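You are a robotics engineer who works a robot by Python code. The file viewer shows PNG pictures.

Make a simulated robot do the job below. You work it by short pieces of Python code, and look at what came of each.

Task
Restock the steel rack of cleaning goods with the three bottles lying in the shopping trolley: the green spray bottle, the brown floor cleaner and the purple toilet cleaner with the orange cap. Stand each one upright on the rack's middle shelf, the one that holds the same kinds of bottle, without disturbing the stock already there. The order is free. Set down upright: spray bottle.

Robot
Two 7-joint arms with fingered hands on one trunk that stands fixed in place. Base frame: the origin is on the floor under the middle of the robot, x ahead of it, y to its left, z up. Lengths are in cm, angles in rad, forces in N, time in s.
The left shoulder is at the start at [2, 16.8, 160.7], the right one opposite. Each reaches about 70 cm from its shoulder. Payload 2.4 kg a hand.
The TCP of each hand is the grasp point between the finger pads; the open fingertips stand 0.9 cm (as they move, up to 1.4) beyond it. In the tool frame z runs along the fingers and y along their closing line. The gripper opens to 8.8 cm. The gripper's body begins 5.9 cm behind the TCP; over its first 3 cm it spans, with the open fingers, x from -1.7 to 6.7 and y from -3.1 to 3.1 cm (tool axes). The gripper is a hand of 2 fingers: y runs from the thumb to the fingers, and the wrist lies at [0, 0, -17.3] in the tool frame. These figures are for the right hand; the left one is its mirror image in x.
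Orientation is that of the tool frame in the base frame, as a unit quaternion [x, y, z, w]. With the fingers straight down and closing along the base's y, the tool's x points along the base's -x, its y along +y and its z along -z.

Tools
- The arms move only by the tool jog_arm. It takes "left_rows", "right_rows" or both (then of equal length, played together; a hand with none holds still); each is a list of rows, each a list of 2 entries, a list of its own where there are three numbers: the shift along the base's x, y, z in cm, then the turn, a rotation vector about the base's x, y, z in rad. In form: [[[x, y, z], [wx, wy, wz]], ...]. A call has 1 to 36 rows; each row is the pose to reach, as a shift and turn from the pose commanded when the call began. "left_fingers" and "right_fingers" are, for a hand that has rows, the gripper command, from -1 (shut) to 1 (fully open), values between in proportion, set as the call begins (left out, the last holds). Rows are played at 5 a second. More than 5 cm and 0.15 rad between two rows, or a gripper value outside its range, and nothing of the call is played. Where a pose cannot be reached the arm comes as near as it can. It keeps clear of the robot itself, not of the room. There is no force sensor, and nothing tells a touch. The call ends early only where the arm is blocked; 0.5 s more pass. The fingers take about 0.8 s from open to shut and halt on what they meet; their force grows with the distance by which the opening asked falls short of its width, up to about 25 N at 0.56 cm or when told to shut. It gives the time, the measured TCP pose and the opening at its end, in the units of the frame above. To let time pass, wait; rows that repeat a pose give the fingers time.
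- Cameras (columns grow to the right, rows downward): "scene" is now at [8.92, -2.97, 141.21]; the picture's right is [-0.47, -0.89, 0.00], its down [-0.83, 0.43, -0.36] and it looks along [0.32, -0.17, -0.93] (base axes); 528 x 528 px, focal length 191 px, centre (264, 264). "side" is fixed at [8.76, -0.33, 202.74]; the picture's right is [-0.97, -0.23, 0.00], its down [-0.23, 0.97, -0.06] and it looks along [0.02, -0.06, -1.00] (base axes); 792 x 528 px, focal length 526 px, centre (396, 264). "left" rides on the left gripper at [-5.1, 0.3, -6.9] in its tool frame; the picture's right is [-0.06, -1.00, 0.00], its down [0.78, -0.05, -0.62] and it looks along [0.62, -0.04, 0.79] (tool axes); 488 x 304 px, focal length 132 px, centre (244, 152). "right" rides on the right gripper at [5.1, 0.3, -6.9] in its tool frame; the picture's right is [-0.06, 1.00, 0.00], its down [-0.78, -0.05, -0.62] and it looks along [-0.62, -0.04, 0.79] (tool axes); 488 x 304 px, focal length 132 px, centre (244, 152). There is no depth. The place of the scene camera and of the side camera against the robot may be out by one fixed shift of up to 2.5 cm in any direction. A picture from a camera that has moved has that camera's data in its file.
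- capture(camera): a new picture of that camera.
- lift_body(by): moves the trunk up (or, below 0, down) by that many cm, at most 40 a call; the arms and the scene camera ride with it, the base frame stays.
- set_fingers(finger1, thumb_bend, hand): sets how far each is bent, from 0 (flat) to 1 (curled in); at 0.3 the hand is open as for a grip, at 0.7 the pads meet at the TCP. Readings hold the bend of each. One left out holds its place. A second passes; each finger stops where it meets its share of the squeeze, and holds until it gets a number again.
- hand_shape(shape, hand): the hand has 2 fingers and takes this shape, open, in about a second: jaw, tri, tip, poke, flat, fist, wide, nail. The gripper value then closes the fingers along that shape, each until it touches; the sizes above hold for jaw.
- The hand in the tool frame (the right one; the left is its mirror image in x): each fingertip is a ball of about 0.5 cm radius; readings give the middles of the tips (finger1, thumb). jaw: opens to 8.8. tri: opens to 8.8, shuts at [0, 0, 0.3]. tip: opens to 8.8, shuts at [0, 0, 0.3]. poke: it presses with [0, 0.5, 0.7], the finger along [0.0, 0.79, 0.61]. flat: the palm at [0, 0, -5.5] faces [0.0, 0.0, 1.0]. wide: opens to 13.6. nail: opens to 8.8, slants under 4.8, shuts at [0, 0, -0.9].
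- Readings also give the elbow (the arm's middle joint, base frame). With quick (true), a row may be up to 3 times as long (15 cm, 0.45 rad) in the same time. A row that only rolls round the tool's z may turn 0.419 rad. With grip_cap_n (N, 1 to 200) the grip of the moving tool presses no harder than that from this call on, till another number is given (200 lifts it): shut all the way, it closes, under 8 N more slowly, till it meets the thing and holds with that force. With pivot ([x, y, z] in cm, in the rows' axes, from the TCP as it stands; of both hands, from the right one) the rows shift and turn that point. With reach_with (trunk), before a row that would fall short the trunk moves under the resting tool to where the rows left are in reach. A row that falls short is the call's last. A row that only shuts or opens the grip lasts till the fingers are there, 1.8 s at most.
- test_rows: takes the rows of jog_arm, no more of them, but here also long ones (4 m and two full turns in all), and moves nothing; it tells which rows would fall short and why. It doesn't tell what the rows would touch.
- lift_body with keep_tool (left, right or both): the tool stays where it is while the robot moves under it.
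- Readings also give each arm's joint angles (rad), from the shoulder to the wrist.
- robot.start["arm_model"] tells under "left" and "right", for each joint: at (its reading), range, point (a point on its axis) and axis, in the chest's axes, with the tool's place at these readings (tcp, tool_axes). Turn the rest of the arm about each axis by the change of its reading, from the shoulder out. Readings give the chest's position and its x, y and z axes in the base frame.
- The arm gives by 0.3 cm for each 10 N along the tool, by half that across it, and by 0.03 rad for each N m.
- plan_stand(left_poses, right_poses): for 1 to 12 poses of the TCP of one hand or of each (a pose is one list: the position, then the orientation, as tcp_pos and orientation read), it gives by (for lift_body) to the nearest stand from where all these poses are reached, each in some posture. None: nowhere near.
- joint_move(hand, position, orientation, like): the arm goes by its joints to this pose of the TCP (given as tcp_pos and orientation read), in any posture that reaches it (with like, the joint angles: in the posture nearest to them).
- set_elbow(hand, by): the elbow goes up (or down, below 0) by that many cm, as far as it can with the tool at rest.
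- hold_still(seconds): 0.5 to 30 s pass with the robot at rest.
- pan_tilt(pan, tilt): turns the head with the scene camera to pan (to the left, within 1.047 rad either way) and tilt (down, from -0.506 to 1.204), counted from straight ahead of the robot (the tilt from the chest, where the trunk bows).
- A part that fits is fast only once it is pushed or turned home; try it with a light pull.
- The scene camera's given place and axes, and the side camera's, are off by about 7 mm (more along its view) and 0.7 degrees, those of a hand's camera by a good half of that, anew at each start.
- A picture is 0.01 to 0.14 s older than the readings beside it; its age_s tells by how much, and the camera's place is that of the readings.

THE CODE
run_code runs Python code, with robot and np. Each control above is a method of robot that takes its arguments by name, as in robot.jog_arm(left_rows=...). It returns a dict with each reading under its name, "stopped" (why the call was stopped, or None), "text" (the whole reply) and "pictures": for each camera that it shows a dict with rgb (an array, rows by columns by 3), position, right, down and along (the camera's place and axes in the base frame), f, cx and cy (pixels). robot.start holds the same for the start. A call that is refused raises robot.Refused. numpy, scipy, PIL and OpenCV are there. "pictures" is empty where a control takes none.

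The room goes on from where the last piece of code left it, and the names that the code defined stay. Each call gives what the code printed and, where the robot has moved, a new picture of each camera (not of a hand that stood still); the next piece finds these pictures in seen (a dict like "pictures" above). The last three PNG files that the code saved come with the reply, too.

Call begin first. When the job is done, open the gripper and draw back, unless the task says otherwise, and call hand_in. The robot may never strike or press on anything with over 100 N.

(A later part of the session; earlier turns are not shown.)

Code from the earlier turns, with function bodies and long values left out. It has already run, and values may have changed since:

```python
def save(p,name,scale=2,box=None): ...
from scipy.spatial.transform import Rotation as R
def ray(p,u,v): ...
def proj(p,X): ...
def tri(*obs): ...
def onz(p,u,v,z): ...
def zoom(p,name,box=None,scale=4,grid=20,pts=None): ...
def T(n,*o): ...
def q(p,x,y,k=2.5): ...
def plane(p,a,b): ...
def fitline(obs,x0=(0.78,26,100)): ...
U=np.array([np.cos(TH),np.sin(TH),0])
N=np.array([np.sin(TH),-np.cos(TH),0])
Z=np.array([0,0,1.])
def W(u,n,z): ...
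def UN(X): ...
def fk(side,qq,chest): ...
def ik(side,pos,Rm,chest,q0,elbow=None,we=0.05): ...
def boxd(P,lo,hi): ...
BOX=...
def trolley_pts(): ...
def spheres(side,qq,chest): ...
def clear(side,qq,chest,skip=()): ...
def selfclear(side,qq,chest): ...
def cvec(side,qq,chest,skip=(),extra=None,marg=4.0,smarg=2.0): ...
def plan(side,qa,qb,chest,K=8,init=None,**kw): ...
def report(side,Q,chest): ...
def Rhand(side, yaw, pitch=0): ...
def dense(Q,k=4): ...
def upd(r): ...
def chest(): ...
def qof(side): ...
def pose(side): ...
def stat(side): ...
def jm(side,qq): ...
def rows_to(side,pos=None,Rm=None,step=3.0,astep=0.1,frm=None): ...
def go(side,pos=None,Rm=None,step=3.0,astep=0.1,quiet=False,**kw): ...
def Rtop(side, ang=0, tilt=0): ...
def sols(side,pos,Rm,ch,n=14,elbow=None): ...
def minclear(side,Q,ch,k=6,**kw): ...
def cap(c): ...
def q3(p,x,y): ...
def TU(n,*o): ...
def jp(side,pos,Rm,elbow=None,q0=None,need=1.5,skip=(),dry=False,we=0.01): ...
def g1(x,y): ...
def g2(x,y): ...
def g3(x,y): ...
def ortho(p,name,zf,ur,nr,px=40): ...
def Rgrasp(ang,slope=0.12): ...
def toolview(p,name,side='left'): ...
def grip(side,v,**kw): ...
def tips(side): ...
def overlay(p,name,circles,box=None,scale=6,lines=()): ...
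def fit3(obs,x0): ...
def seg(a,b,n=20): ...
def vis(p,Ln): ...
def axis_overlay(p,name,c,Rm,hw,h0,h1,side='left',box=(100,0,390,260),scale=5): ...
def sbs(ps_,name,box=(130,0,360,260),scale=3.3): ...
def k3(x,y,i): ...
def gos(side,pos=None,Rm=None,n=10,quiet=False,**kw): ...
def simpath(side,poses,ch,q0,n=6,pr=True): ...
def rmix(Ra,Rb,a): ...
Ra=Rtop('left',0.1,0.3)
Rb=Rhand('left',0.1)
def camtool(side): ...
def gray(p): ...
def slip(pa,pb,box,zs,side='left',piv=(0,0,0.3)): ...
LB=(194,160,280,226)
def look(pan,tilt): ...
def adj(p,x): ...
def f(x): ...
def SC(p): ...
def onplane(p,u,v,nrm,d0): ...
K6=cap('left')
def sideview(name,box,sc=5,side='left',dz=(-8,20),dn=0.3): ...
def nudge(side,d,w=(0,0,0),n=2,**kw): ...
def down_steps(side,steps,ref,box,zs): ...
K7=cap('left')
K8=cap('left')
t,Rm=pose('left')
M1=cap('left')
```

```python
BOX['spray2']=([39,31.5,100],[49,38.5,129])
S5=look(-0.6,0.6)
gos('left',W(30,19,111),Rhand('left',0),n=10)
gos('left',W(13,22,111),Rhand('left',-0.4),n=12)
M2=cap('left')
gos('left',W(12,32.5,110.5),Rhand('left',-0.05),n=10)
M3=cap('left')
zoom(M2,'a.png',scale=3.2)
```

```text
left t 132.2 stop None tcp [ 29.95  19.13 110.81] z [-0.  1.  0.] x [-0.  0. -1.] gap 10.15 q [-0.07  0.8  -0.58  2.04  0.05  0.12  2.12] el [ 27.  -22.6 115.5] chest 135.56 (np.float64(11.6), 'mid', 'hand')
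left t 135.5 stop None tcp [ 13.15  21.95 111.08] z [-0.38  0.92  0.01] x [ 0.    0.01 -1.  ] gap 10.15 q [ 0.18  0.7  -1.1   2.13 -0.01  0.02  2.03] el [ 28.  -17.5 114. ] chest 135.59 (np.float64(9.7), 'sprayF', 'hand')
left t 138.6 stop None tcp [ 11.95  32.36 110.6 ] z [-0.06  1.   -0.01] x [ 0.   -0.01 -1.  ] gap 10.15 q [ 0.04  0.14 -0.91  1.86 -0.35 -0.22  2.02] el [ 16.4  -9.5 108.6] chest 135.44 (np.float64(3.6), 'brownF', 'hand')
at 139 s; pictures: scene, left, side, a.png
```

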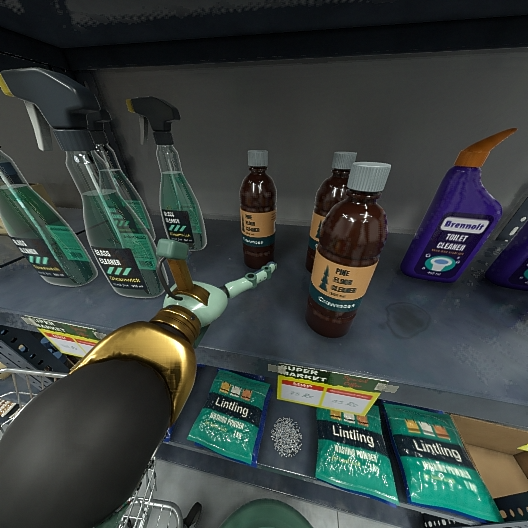

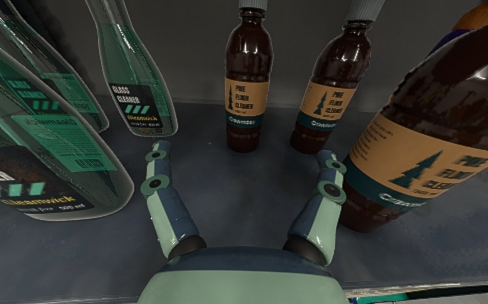

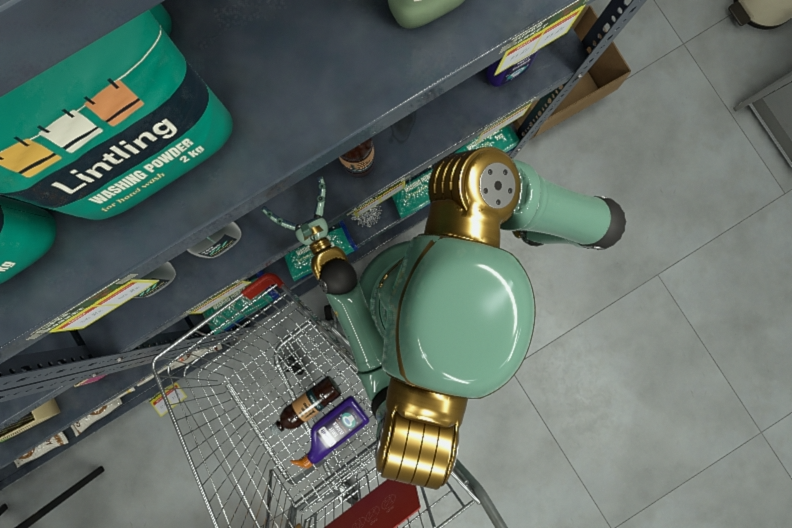

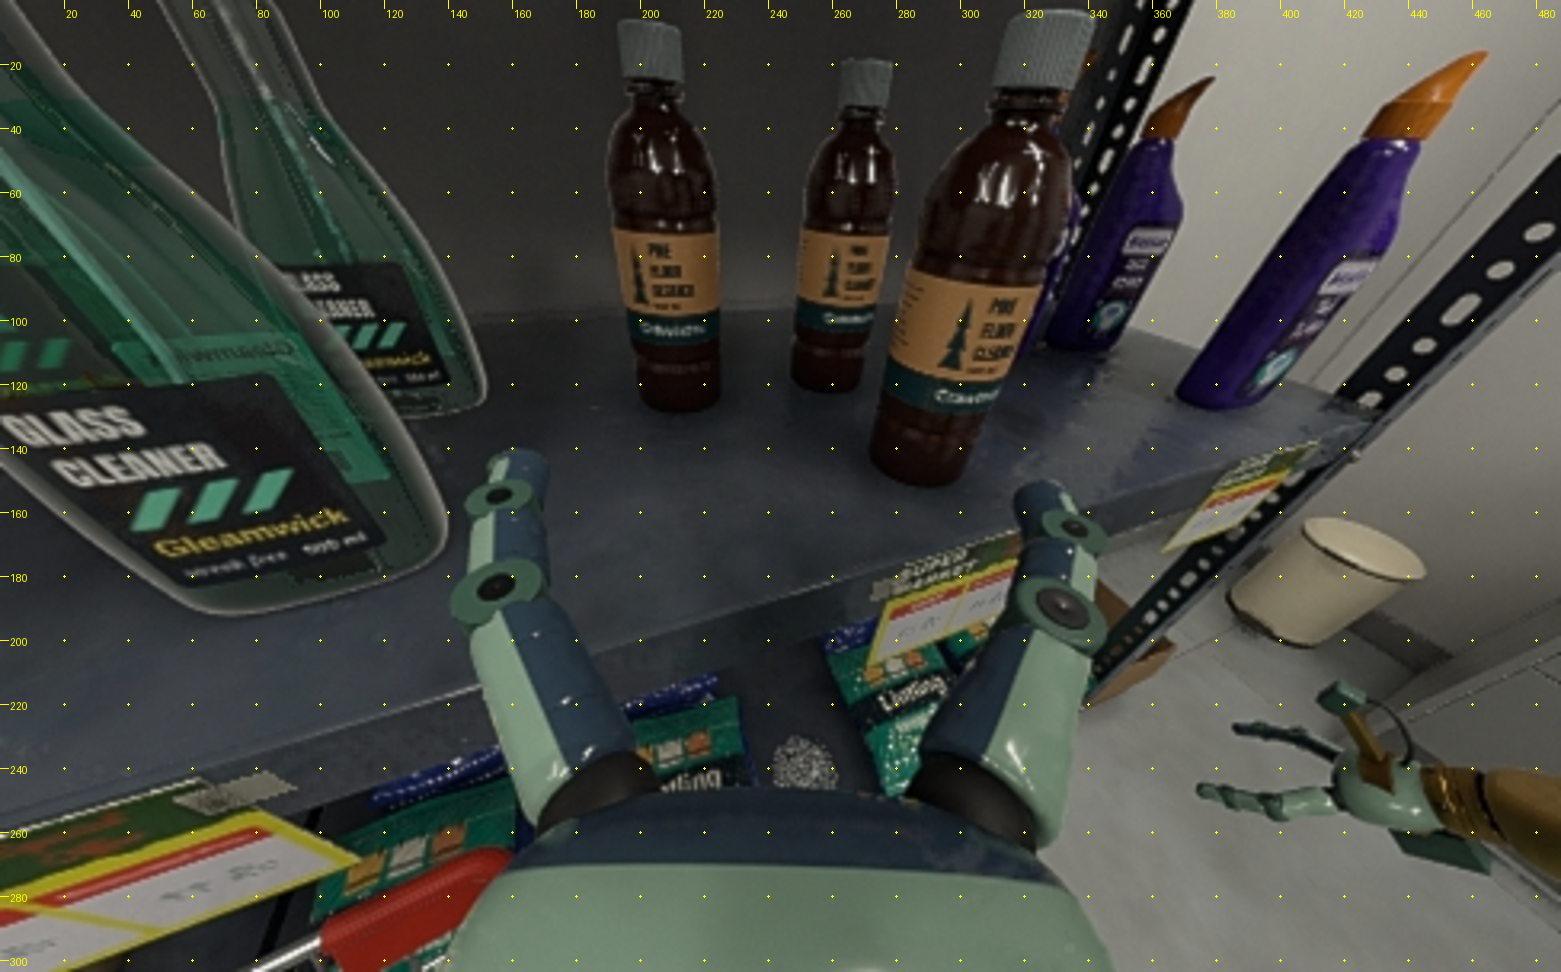

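```python
gos('left',W(13,22,111),Rhand('left',-0.4),n=8)
gos('left',W(30,17,111),Rhand('left',0),n=10)
gos('left',W(42,8,108),Rhand('left',0.1),n=8)
gos('left',W(42,2,103),rmix(Ra,Rb,0.5),n=12)
gos('left',W(41,-8,97),Rtop('left',0.08,0.2),n=14)
for dz in(0,8,14):
    ch=chest()+Z*dz;print('chest',ch[2])
    Q=simpath('right',[(W(-21,19,110),Rhand('right',0.2)),(W(-12,21,111),Rhand('right',0.95)),(W(12,22,111),Rhand('right',0.95)),(W(14,28,111),Rhand('right',0.45)),(W(12,32.5,110),Rhand('right',0.1))],ch,qof('right'),n=2)
```

```text
left t 141.4 stop None tcp [ 13.    22.12 110.95] z [-0.38  0.92  0.  ] x [-0.  0. -1.] gap 10.15 q [ 0.18  0.68 -1.1   2.12 -0.09  0.02  2.11] el [ 27.6 -17.4 113.5] chest 135.46 (np.float64(9.6), 'sprayF', 'hand')
left t 143.8 stop None tcp [ 30.08  16.81 111.09] z [-0.  1.  0.] x [ 0.  0. -1.] gap 10.15 q [-0.16  0.85 -0.51  2.07  0.07  0.16  2.1 ] el [ 26.6 -24.6 116.5] chest 135.56 (np.float64(12.7), 'mid', 'hand')
left t 146.0 stop None tcp [ 41.96   8.1  107.99] z [0.09 1.   0.  ] x [-0.  0. -1.] gap 10.15 q [-0.27  1.02 -0.31  1.71  0.15  0.58  2.22] el [ 28.4 -27.3 120.7] chest 135.51 (np.float64(17.4), 'tagsM', 'hand')
left t 148.8 stop None tcp [ 41.86   2.08 102.85] z [ 0.52  0.63 -0.57] x [-0.6  -0.21 -0.77] gap 10.15 q [-0.6   0.73  0.11  2.14  0.32 -0.54  2.3 ] el [ 19.9 -29.7 117.6] chest 135.53 (np.float64(18.1), 'trolley', 'upper')
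left t 152.0 stop None tcp [41.02 -7.95 97.1 ] z [ 0.2  -0.02 -0.98] x [-0.98  0.08 -0.2 ] gap 10.15 q [-0.42  0.73  0.14  2.02  0.53 -1.48  2.65] el [ 22.1 -27.3 116.3] chest 135.45 (np.float64(19.4), 'trolley', 'upper')
chest 135.45
unreach 0.9328368574140956
unreach 2.461954609132232
unreach 3.7516429553381
unreach 4.8464078004314555
unreach 5.7700748410956955
unreach 6.522120416226272
unreach 6.165872405571608
unreach 5.725356951118394
unreach 5.202284620438277
unreach 4.598944949836309
unreach 3.918167337305207
unreach 3.163216198289564
unreach 2.3376541007071547
unreach 1.4452040204833334
unreach 1.8008058018776016
unreach 1.8968014586126678
unreach 1.7180065512745248
unreach 1.250988330442745
unreach 0.486206030340916
[-1.04  0.1   0.02  1.31  0.9   0.4   1.31] tcp [-24.  14.  81.] el [-28.  -0. 119.] wr [-26.   4.  95.] z [ 0.1  0.6 -0.8] 5.5 ('upper', 'upper') [6.0, 0.1]
[-1.13 -0.38  0.58  1.59 -0.26  0.75  2.11] tcp [-23.  17.  94.] el [-20.  -8. 122.] wr [-27.   2. 100.] z [ 0.2  0.9 -0.4] 5.1 ('tagsM', 'hand') [1.7, -4.0]
[-1.13 -0.38  0.65  1.75 -0.04  1.16  2.03] tcp [-22.  22. 106.] el [-20.  -8. 123.] wr [-27.   5. 103.] z [0.3 0.9 0.2] 5.1 ('mid', 'hand') [1.7, -3.9]
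[-1.13 -0.38  0.77  1.92 -0.45  1.19  2.4 ] tcp [-18.  22. 108.] el [-21.  -8. 123.] wr [-28.   9. 106.] z [0.6 0.8 0.1] 5.5 ('upper', 'upper') [1.9, -3.8]
[-1.13 -0.38  0.79  2.12 -0.75  1.25  2.66] tcp [-12.  22. 110.] el [-21.  -8. 123.] wr [-27.  12. 110.] z [0.8 0.5 0. ] 5.5 ('upper', 'upper') [1.9, -3.7]
[-1.13 -0.38  0.31  2.33 -0.99  0.81  2.55] tcp [  0.  22. 110.] el [-19.  -9. 122.] wr [-14.  13. 110.] z [0.8 0.6 0. ] 2.3 ('brownF', 'hand') [1.4, -4.3]
[-0.95 -0.38 -0.12  2.32 -1.37  0.4   2.58] tcp [ 12.  22. 111.] el [-16.  -7. 119.] wr [ -2.  12. 111.] z [0.8 0.6 0. ] 5.5 ('upper', 'upper') [-2.9, -5.4]
[-0.85 -0.38 -0.22  2.25 -0.35  0.14  1.5 ] tcp [ 13.  25. 111.] el [-15.  -6. 117.] wr [  2.  12. 111.] z [0.6 0.8 0. ] 5.5 ('upper', 'upper') [-5.0, -5.9]
[-0.68 -0.38 -0.29  2.14  0.98  0.36  0.12] tcp [ 14.  28. 111.] el [-12.  -4. 115.] wr [  6.  12. 111.] z [0.4 0.9 0. ] 5.5 ('upper', 'upper') [-6.6, -6.5]
[-0.58 -0.38 -0.28  2.07  1.08  0.56  0.03] tcp [ 13.  30. 110.] el [-11.  -2. 113.] wr [  8.  14. 110.] z [ 0.3  1.  -0. ] 4.8 ('brownF', 'hand') [-6.7, -6.8]
[-0.47 -0.38 -0.25  1.99  1.14  0.74 -0.02] tcp [ 12.  32. 110.] el [ -9.  -0. 112.] wr [ 10.  15. 110.] z [ 0.1  1.  -0. ] 3.8 ('brownF', 'hand') [-6.4, -7.0]
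chest 143.45
unreach 0.6653856378991229
unreach 1.0597975946893115
unreach 1.3414761818502012
unreach 1.1231261649148847
unreach 0.8397876815128306
unreach 0.48969955756266637
[-1.04  0.1   0.02  1.31  0.9   0.4   1.31] tcp [-24.  14.  89.] el [-28.  -0. 127.] wr [-26.   4. 103.] z [ 0.1  0.6 -0.8] 6.0 ('upper', 'upper') [6.0, 0.1]
[-1.13 -0.33  0.47  1.54 -0.09  0.69  1.94] tcp [-22.  16.  99.] el [-21.  -8. 130.] wr [-26.   1. 107.] z [ 0.2  0.9 -0.5] 6.0 ('upper', 'upper') [2.1, -3.5]
[-1.13 -0.38  0.52  1.65  0.03  1.1   1.87] tcp [-21.  19. 109.] el [-20.  -8. 130.] wr [-25.   3. 108.] z [0.2 1.  0. ] 6.0 ('upper', 'upper') [1.6, -4.0]
[-1.13 -0.38  0.6   1.76 -0.4   1.12  2.17] tcp [-17.  20. 110.] el [-20.  -8. 130.] wr [-26.   6. 110.] z [0.5 0.8 0. ] 6.0 ('upper', 'upper') [1.7, -3.9]
[-1.13 -0.19  0.53  1.83 -0.58  1.15  2.29] tcp [-12.  21. 111.] el [-24.  -6. 130.] wr [-26.  11. 111.] z [ 0.8  0.6 -0. ] 6.0 ('upper', 'upper') [3.7, -2.0]
[-1.02 -0.31  0.28  2.   -0.81  0.85  2.27] tcp [ -0.  21. 111.] el [-20.  -7. 128.] wr [-14.  11. 111.] z [ 0.8  0.6 -0. ] 3.2 ('brownF', 'hand') [1.8, -4.0]
[-0.81 -0.38  0.02  1.96 -0.96  0.55  2.18] tcp [ 12.  22. 111.] el [-15.  -5. 124.] wr [ -2.  12. 111.] z [ 0.8  0.6 -0. ] 6.0 ('upper', 'upper') [-2.9, -5.8]
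[-0.73 -0.38 -0.07  1.9  -0.3   0.39  1.51] tcp [ 13.  25. 111.] el [-14.  -4. 123.] wr [  2.  12. 111.] z [ 0.6  0.8 -0. ] 5.9 ('brownF', 'hand') [-4.8, -6.1]
[-0.59 -0.38 -0.15  1.8   0.49  0.49  0.72] tcp [ 14.  28. 111.] el [-11.  -2. 121.] wr [  6.  12. 111.] z [0.4 0.9 0. ] 6.0 ('brownF', 'hand') [-6.2, -6.6]
[-0.5  -0.38 -0.14  1.73  0.73  0.65  0.51] tcp [ 13.  30. 110.] el [-10.  -1. 120.] wr [  8.  14. 110.] z [ 0.3  1.  -0. ] 4.8 ('brownF', 'hand') [-6.3, -6.8]
[-0.4  -0.38 -0.11  1.64  0.88  0.81  0.4 ] tcp [ 12.  32. 110.] el [ -8.   1. 119.] wr [ 10.  15. 110.] z [ 0.1  1.  -0. ] 3.8 ('brownF', 'hand') [-6.2, -7.0]
chest 149.45
[-1.04  0.1   0.02  1.31  0.9   0.4   1.31] tcp [-24.  14.  95.] el [-28.  -0. 133.] wr [-26.   4. 109.] z [ 0.1  0.6 -0.8] 8.8 ('upper', 'upper') [6.0, 0.1]
[-1.11  0.07 -0.02  1.37  0.75  0.89  1.39] tcp [-22.  16. 102.] el [-28.  -2. 135.] wr [-26.   1. 110.] z [ 0.2  0.9 -0.5] 6.8 ('tagsM', 'hand') [5.8, -0.0]
[-1.1   0.04  0.02  1.4   0.64  1.31  1.42] tcp [-21.  19. 110.] el [-27.  -2. 135.] wr [-24.   2. 110.] z [ 0.2  1.  -0. ] 8.8 ('upper', 'upper') [5.5, -0.3]
[-1.1   0.23 -0.08  1.45  0.47  1.25  1.45] tcp [-17.  20. 110.] el [-30.   2. 135.] wr [-26.   5. 110.] z [ 0.5  0.8 -0. ] 8.8 ('upper', 'upper') [7.3, 1.3]
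[-1.06  0.44 -0.16  1.52  0.32  1.16  1.51] tcp [-12.  21. 111.] el [-33.   7. 135.] wr [-26.  11. 111.] z [ 0.8  0.6 -0. ] 8.1 ('tagR', 'upper') [9.1, 3.0]
[-0.88  0.29 -0.24  1.69  0.29  0.81  1.36] tcp [ -0.  21. 111.] el [-28.   5. 131.] wr [-14.  11. 111.] z [ 0.8  0.6 -0. ] 3.2 ('brownF', 'hand') [6.6, 1.1]
[-0.62  0.06 -0.32  1.65  0.25  0.57  1.23] tcp [ 12.  22. 111.] el [-21.   4. 126.] wr [ -2.  12. 111.] z [ 0.8  0.6 -0. ] 6.6 ('brownF', 'hand') [0.3, -1.8]
[-0.58 -0.16 -0.19  1.58  0.28  0.59  1.1 ] tcp [ 13.  25. 111.] el [-16.   1. 126.] wr [  2.  12. 111.] z [ 0.6  0.8 -0. ] 5.9 ('brownF', 'hand') [-2.5, -4.2]
[-0.47 -0.37 -0.04  1.48  0.32  0.66  0.96] tcp [ 14.  28. 111.] el [-10.   0. 126.] wr [  6.  12. 111.] z [ 0.4  0.9 -0. ] 6.0 ('brownF', 'hand') [-5.9, -6.6]
[-0.38 -0.38 -0.02  1.4   0.52  0.78  0.79] tcp [ 13.  30. 110.] el [ -8.   1. 125.] wr [  8.  14. 110.] z [ 0.3  1.  -0. ] 4.8 ('brownF', 'hand') [-6.0, -6.9]
[-0.28 -0.38  0.01  1.31  0.69  0.92  0.68] tcp [ 12.  33. 110.] el [ -6.   3. 125.] wr [ 10.  15. 110.] z [ 0.1  1.  -0. ] 3.8 ('brownF', 'hand') [-5.7, -7.0]
at 152 s; pictures: scene, left, side
```

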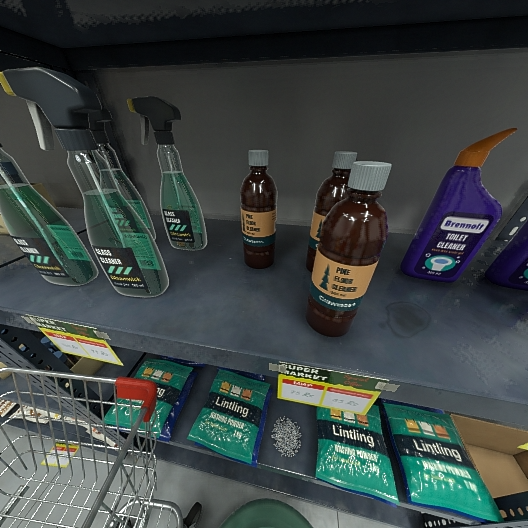

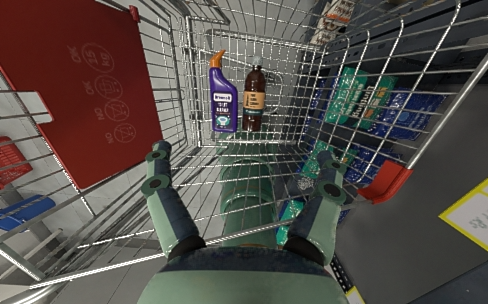

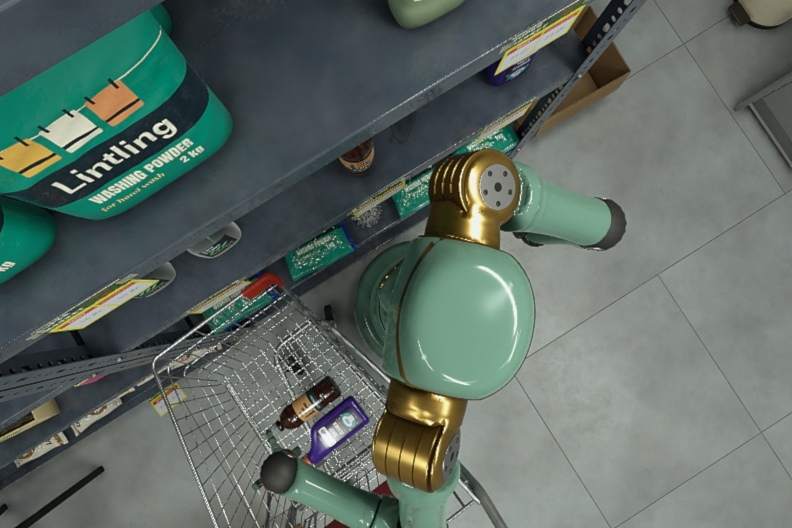

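```python
r=upd(robot.lift_body(by=14.5));stat('left');stat('right')
r=upd(robot.hand_shape(shape='wide',hand='right'));grip('right',0.5)
RP_=[(W(-21,18,108),Rhand('right',0.3),12),(W(-12,20.5,110.5),Rhand('right',0.95),10),(W(0,21,110.5),Rhand('right',0.98),8),(W(10,22.5,110.5),Rhand('right',0.95),8)]
for p_,R_,n_ in RP_:
    tr=robot.test_rows(right_rows=rows_to('right',p_,R_))['text'];print(tr.split('\n')[0])
    if not tr.startswith('every row'): print(tr);break
    gos('right',p_,R_,n=n_)
    if clear('right',qof('right'),chest())[0]<2: break
```

```text
left t 154.3 stop None tcp [ 41.02  -8.01 111.56] z [ 0.2  -0.02 -0.98] x [-0.98  0.08 -0.2 ] gap 10.15 q [-0.25  0.22  0.44  2.01  0.2  -1.68  2.11] el [ 15.2 -18.4 124.1] chest 150.07 (np.float64(26.4), 'tagL', 'fore')
right t 154.3 stop None tcp [-24.02  13.09  95.27] z [ 0.12  0.57 -0.81] x [0.16 0.8  0.58] gap 7.02 q [-1.04  0.09  0.03  1.31  0.9   0.39  1.3 ] el [-27.9  -0.2 134.5] chest 150.07 (np.float64(9.4), 'tagsM', 'hand')
gap 10.41 [[-0.06, 5.67, -0.11], [-0.03, -5.56, -0.06]] [0.2, 0.18] None
every row is in reach
right t 159.4 stop None tcp [-20.99  18.03 107.96] z [0.29 0.96 0.  ] x [ 0. -0.  1.] gap 10.41 q [-0.99  0.09 -0.04  1.17  0.6   1.42  1.48] el [-27.1  -0.  132.9] chest 150.07 (np.float64(8.6), 'mid', 'hand')
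every row is in reach
right t 161.6 stop None tcp [-11.91  20.5  110.48] z [ 0.81  0.58 -0.  ] x [-0.  0.  1.] gap 10.41 q [-1.01  0.44 -0.2   1.45  0.33  1.19  1.5 ] el [-31.9   7.3 134.6] chest 150.04 (np.float64(8.2), 'tagR', 'upper')
every row is in reach
right t 163.6 stop None tcp [  0.11  21.01 110.46] z [0.83 0.56 0.  ] x [-0.  0.  1.] gap 10.41 q [-0.84  0.31 -0.28  1.62  0.3   0.86  1.36] el [-28.1   6.2 130.6] chest 150.0 (np.float64(3.7), 'brownF', 'hand')
every row is in reach
right t 165.9 stop None tcp [  9.94  22.51 110.58] z [ 0.82  0.58 -0.  ] x [ 0.01 -0.    1.  ] gap 10.41 q [-0.63  0.14 -0.33  1.62  0.3   0.62  1.24] el [-22.    5.3 126.9] chest 150.0 (np.float64(4.8), 'brownF', 'hand')
at 166 s; pictures: scene, right, left, side
```

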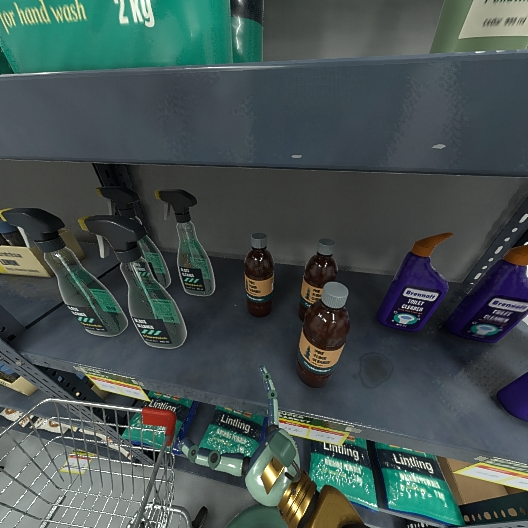

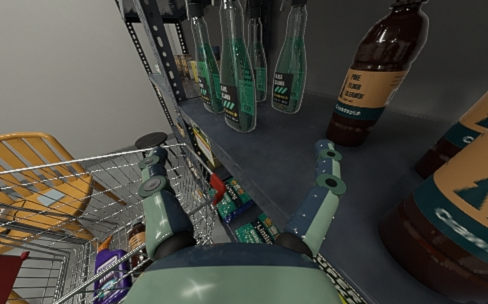

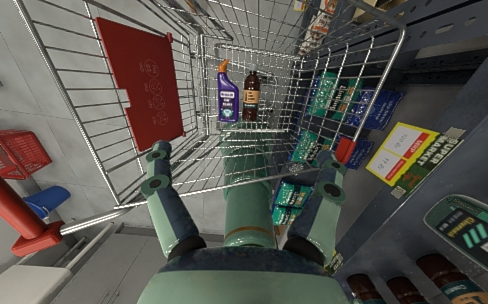

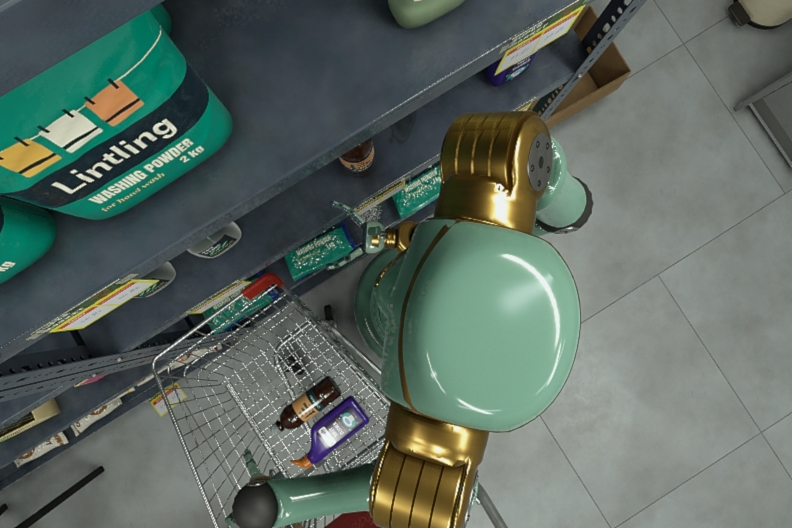

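```python
def chain(side,poses,step=3,astep=0.12):
    p0,R0=pose(side);rows=[];pp,Rp_=p0,R0
    for p1,R1 in poses:
        n=int(max(1,np.ceil(np.linalg.norm(p1-pp)/step),np.ceil(R.from_matrix(R1@Rp_.T).magnitude()/astep)))
        for a in np.arange(1,n+1)/n:
            rows.append([list(map(float,pp+(p1-pp)*a-p0)),list(map(float,R.from_matrix(rmix(Rp_,R1,a)@R0.T).as_rotvec()))])
        pp,Rp_=p1,R1
    return rows
for yaw in(0.0,0.15,0.3,0.45):
    h=N*np.cos(yaw)+U*np.sin(yaw);pb=W(12.5,34,109.5)
    print(yaw,robot.test_rows(right_rows=chain('right',[(W(12,26,110.5),Rhand('right',0.65)),(pb-4.5*h,Rhand('right',yaw)),(pb,Rhand('right',yaw))]))['text'])
```

```text
0.0 every row is in reach
right fingertips at the last pose, as now bent (base frame): [[28.8, -19.2, 109.5], [36.7, -11.2, 109.5]]
0.15 every row is in reach
right fingertips at the last pose, as now bent (base frame): [[29.4, -19.7, 109.5], [36.1, -10.6, 109.5]]
0.3 every row is in reach
right fingertips at the last pose, as now bent (base frame): [[30.1, -20.2, 109.5], [35.4, -10.2, 109.5]]
0.45 every row is in reach
right fingertips at the last pose, as now bent (base frame): [[30.9, -20.5, 109.5], [34.6, -9.9, 109.5]]
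at 166 s; pictures: scene, side
```

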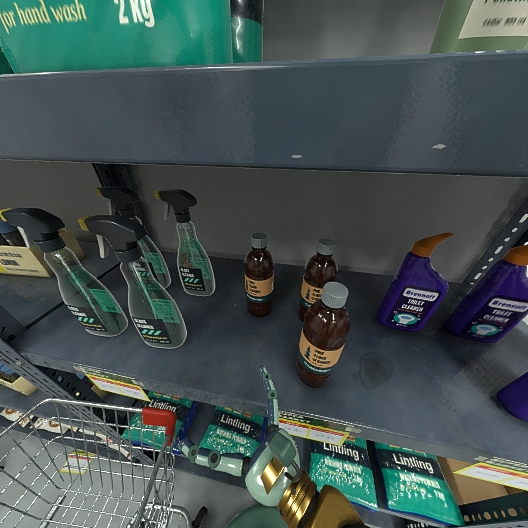

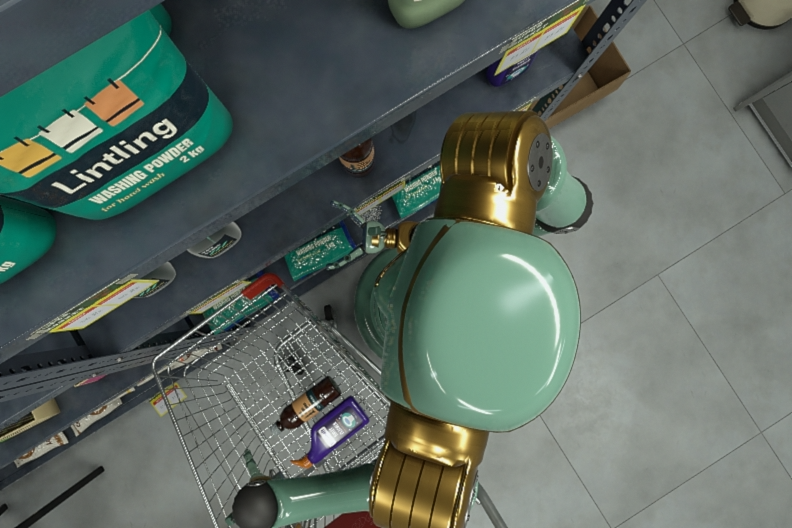

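```python
yaw=0.1;h=N*np.cos(yaw)+U*np.sin(yaw);pb=W(12.5,34,110)
gos('right',W(12,26,110.5),Rhand('right',0.65),n=8)
gos('right',pb-4.8*h,Rhand('right',yaw),n=10)
gos('right',pb,Rhand('right',yaw),n=6)
H5=cap('right');D5=cap('side')
zoom(D5,'a.png',(220,100,520,330),scale=4)
zoom(H5,'b.png',scale=3)
```

```text
right t 168.2 stop None tcp [ 12.06  26.01 110.52] z [0.61 0.79 0.  ] x [-0. -0.  1.] gap 10.41 q [-0.54 -0.08 -0.25  1.53  0.5   0.67  0.97] el [-16.7   3.1 125.6] chest 150.01 (np.float64(4.5), 'brownF', 'hand')
right t 171.2 stop None tcp [ 11.96  29.17 109.96] z [0.1  0.99 0.  ] x [-0. -0.  1.] gap 10.41 q [-0.23 -0.07 -0.52  1.27  1.24  1.3   0.48] el [-11.1   8.2 123.5] chest 150.09 (np.float64(3.7), 'brownF', 'hand')
right t 172.7 stop None tcp [ 12.49  34.12 109.87] z [0.09 1.   0.  ] x [-0. -0.  1.] gap 10.41 q [-0.14 -0.04 -0.45  1.23  1.29  1.22  0.48] el [ -9.8  10.7 123.1] chest 150.09 (np.float64(4.2), 'brownF', 'hand')
at 173 s; pictures: scene, right, side, a.png, b.png
```

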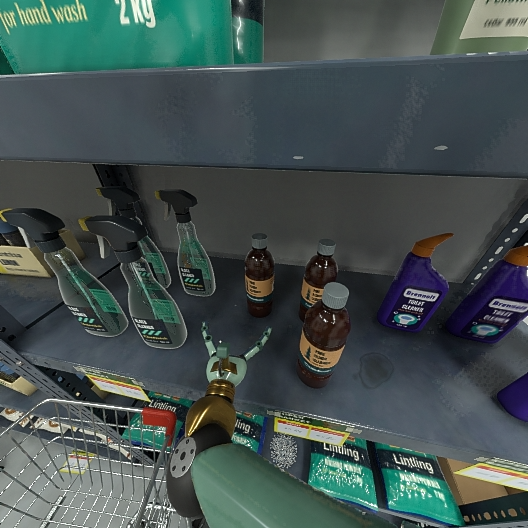

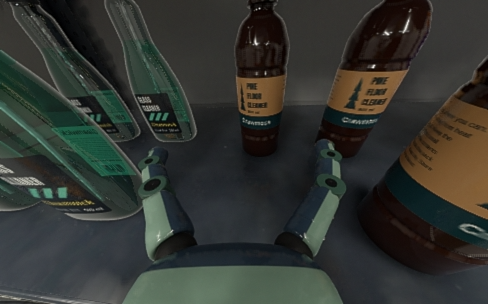

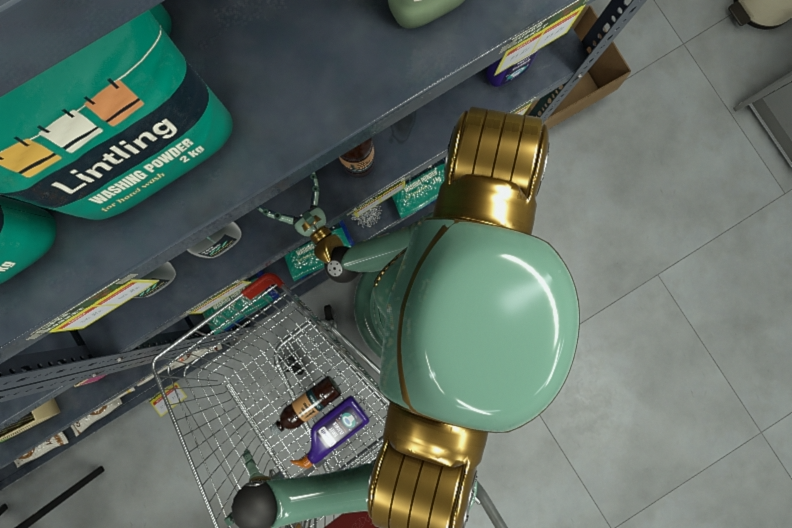

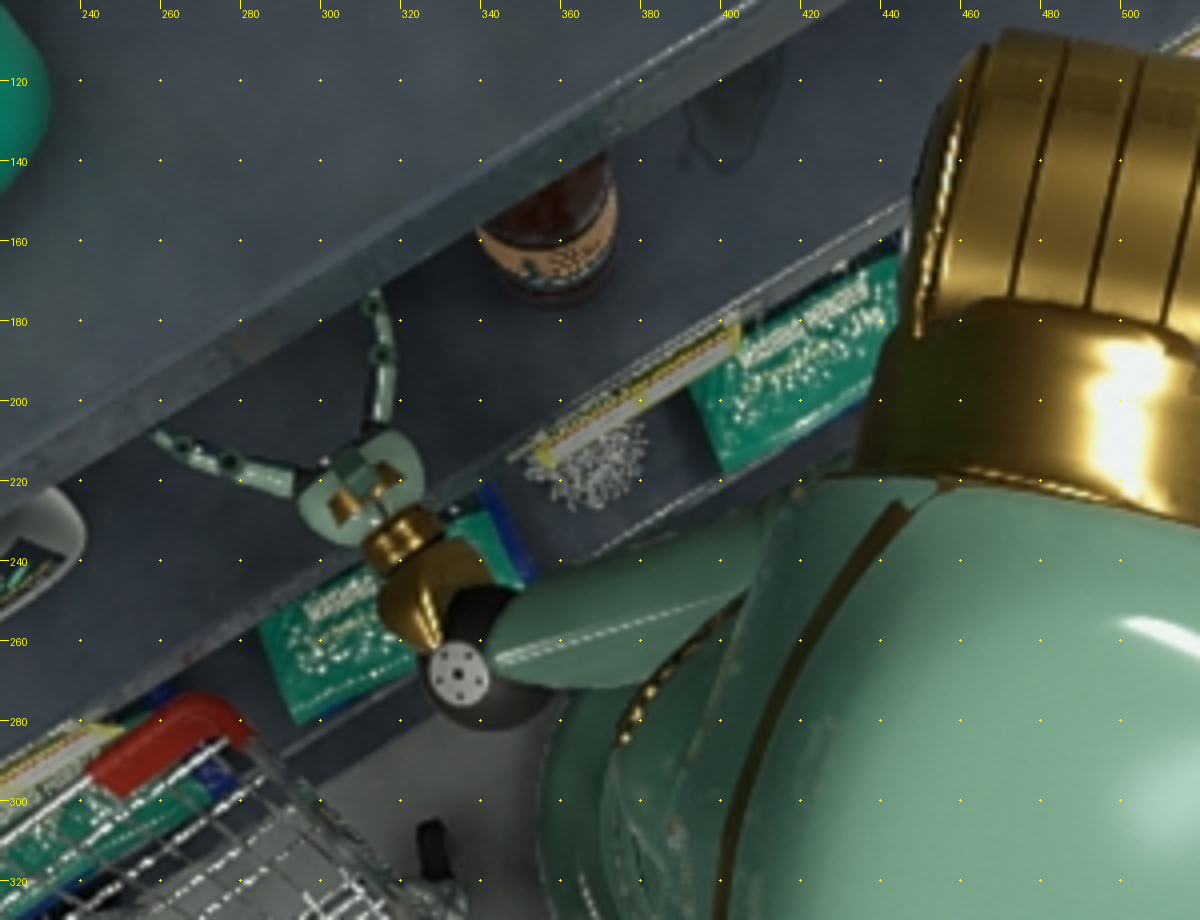

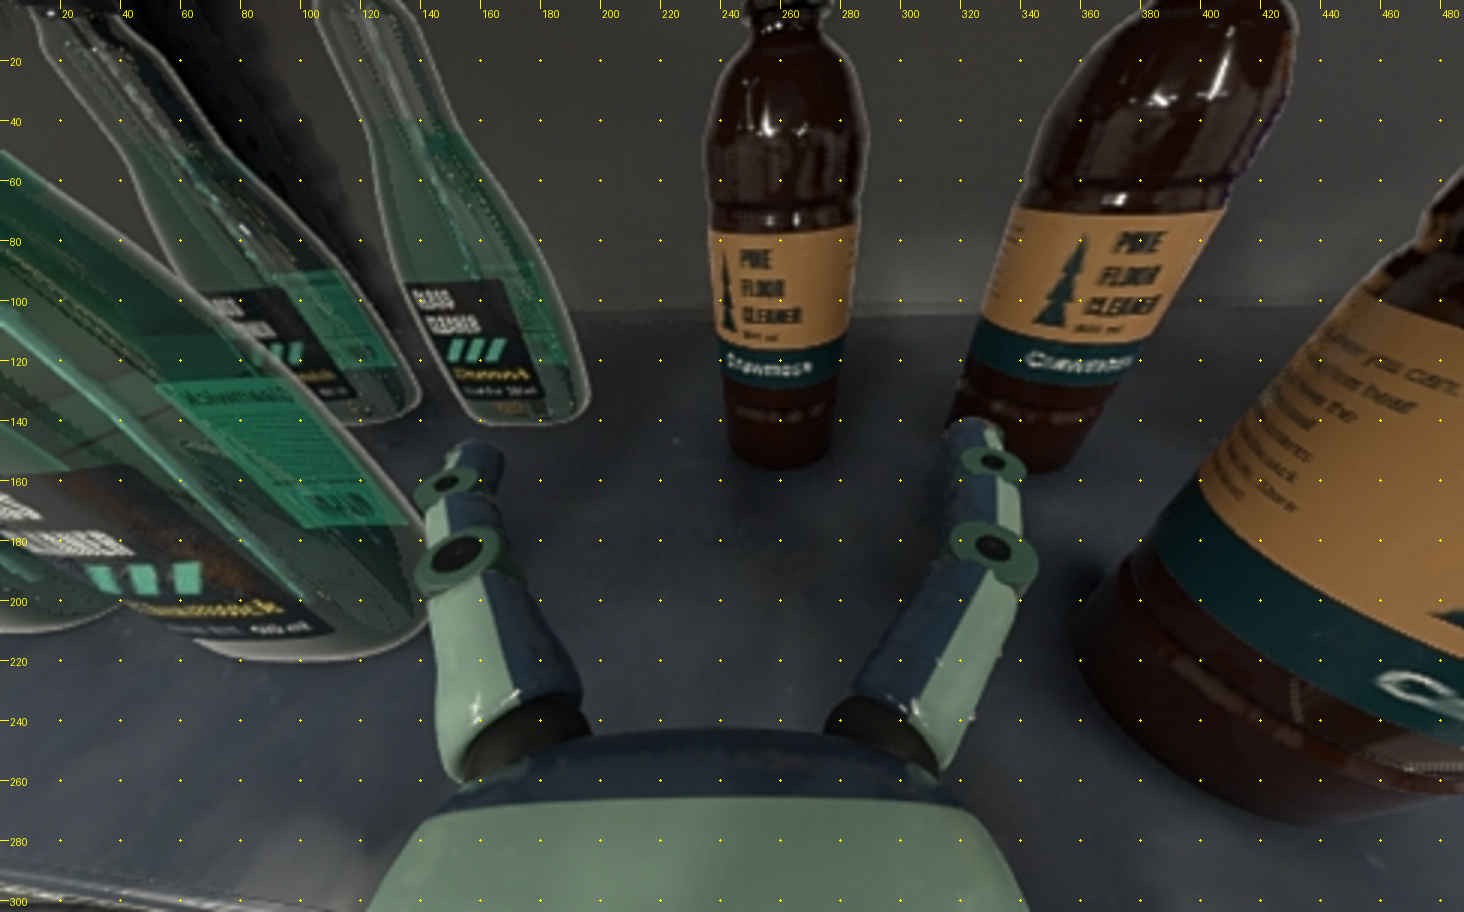

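```python
CARRY=[(W(13,28.5,111.5),Rhand('right',0.35),8),(W(12,23,111.5),Rhand('right',0.9),10),(W(0,21,111.5),Rhand('right',0.98),10),(W(-13,21,111.5),Rhand('right',0.9),10),(W(-20.5,24,111.5),Rhand('right',0.15),12),(W(-21.3,33.5,111),Rhand('right',0.0),10)]
for p_,R_,n_ in CARRY:
    tr=robot.test_rows(right_rows=rows_to('right',p_,R_))['text']
    if not tr.startswith('every row'): print(tr);break
    gos('right',p_,R_,n=n_)
    if clear('right',qof('right'),chest())[0]<1.5: break
H6=cap('right');zoom(H6,'a.png',scale=3)
```

```text
right t 174.7 stop None tcp [ 13.06  28.46 111.55] z [ 0.34  0.94 -0.  ] x [0.01 0.   1.  ] gap 10.41 q [-0.31  0.07 -0.59  1.49  1.25  1.11  0.42] el [-15.1   9.3 123.6] chest 150.02 (np.float64(4.9), 'brownF', 'hand')
right t 176.9 stop None tcp [ 11.89  22.89 111.4 ] z [ 0.79  0.62 -0.  ] x [-0.    0.01  1.  ] gap 10.41 q [-0.38  0.42 -0.8   1.64  1.11  0.88  0.66] el [-22.4  14.3 125.7] chest 149.93 (np.float64(3.4), 'tagR', 'upper')
right t 179.7 stop None tcp [  0.06  21.11 111.74] z [0.83 0.56 0.01] x [-0.   -0.01  1.  ] gap 10.41 q [-0.61  0.7  -0.84  1.69  0.97  1.12  0.88] el [-29.7  16.6 130.6] chest 149.93 (np.float64(1.2), 'tagR', 'upper')
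at 180 s; pictures: scene, right, side, a.png
```

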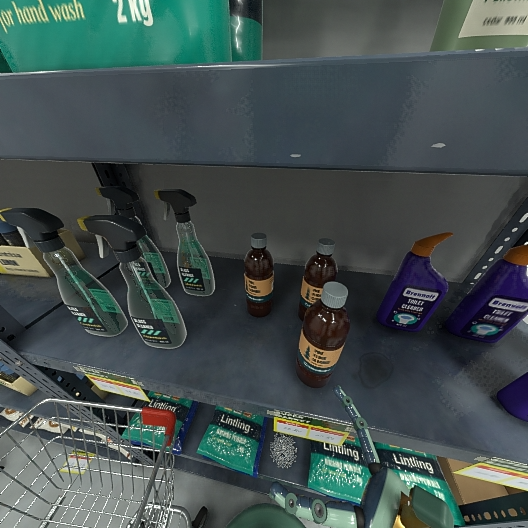

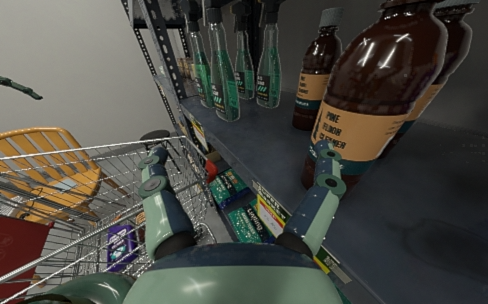

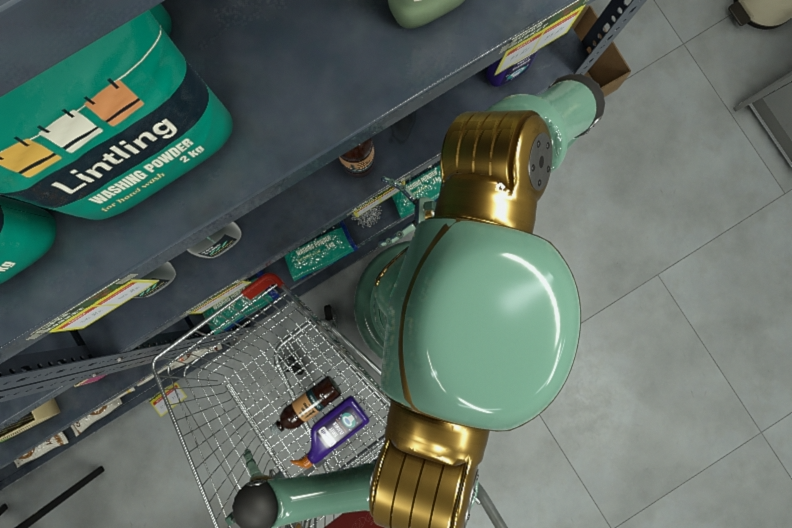

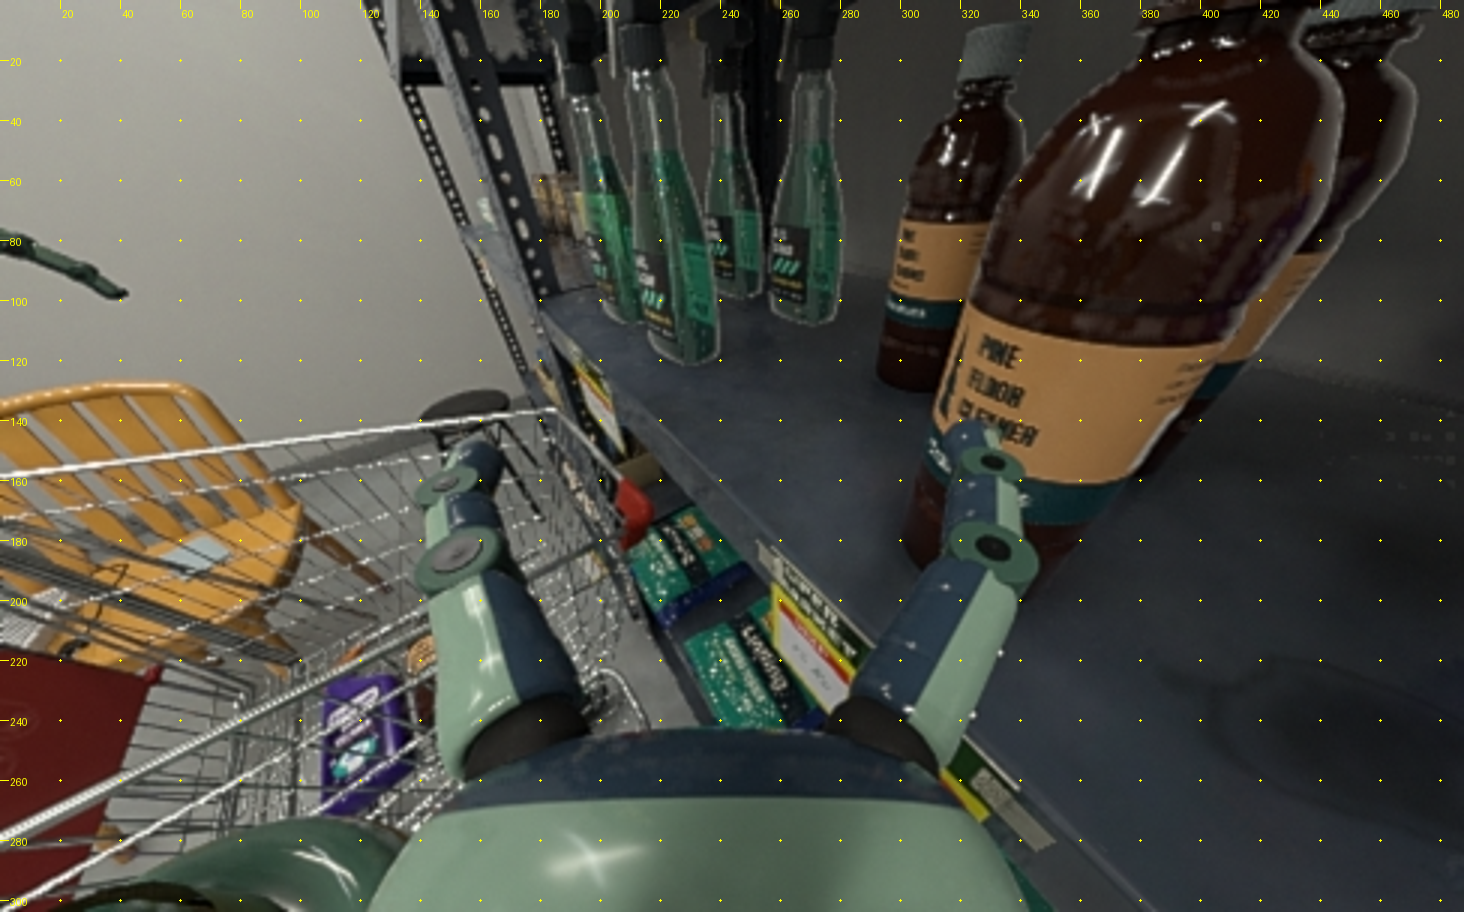

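```python
BOX['tagR']=([-38,25.5,129],[-22,27,136]);BOX['tagL']=([33,25.5,129],[47,27,136])
t,Rm=pose('right');jp('right',t,Rm,elbow=(-28,4,130))
for p_,R_,n_ in CARRY[3:]:
    tr=robot.test_rows(right_rows=rows_to('right',p_,R_))['text']
    if not tr.startswith('every row'): print(tr);break
    gos('right',p_,R_,n=n_)
    if clear('right',qof('right'),chest())[0]<1.5: break
H6=cap('right');zoom(H6,'a.png',scale=3)
```

```text
plan [-0.88  0.3  -0.26  1.7   0.29  0.81  1.35] err 0.0 (np.float64(3.5), 'brownF', 'hand') 5.5
right t 181.1 stop None tcp [  0.06  21.15 111.74] z [0.83 0.56 0.  ] x [ 0.   -0.01  1.  ] gap 10.41 q [-0.87  0.33 -0.28  1.7   0.32  0.83  1.33] el [-28.8   5.9 131.4] chest 149.97 (np.float64(3.5), 'brownF', 'hand')
right t 183.4 stop None tcp [-13.02  21.03 111.49] z [0.79 0.62 0.01] x [-0. -0.  1.] gap 10.41 q [-1.06  0.43 -0.17  1.49  0.37  1.2   1.49] el [-32.9   6.8 135.8] chest 149.89 (np.float64(9.1), 'upper', 'upper')
right t 186.1 stop None tcp [-20.38  23.86 111.47] z [ 0.14  0.99 -0.  ] x [-0.  0.  1.] gap 10.41 q [-1.08  0.07  0.07  1.55  0.75  1.14  1.33] el [-27.5  -1.2 134.7] chest 150.05 (np.float64(6.7), 'purF', 'hand')
right t 188.4 stop None tcp [-21.38  33.55 110.99] z [0.01 1.   0.  ] x [ 0. -0.  1.] gap 10.41 q [-0.9   0.11  0.24  1.57  0.92  0.91  1.22] el [-26.8   2.6 131.7] chest 150.05 (np.float64(3.0), 'purF', 'hand')
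at 188 s; pictures: scene, right, side, a.png
```

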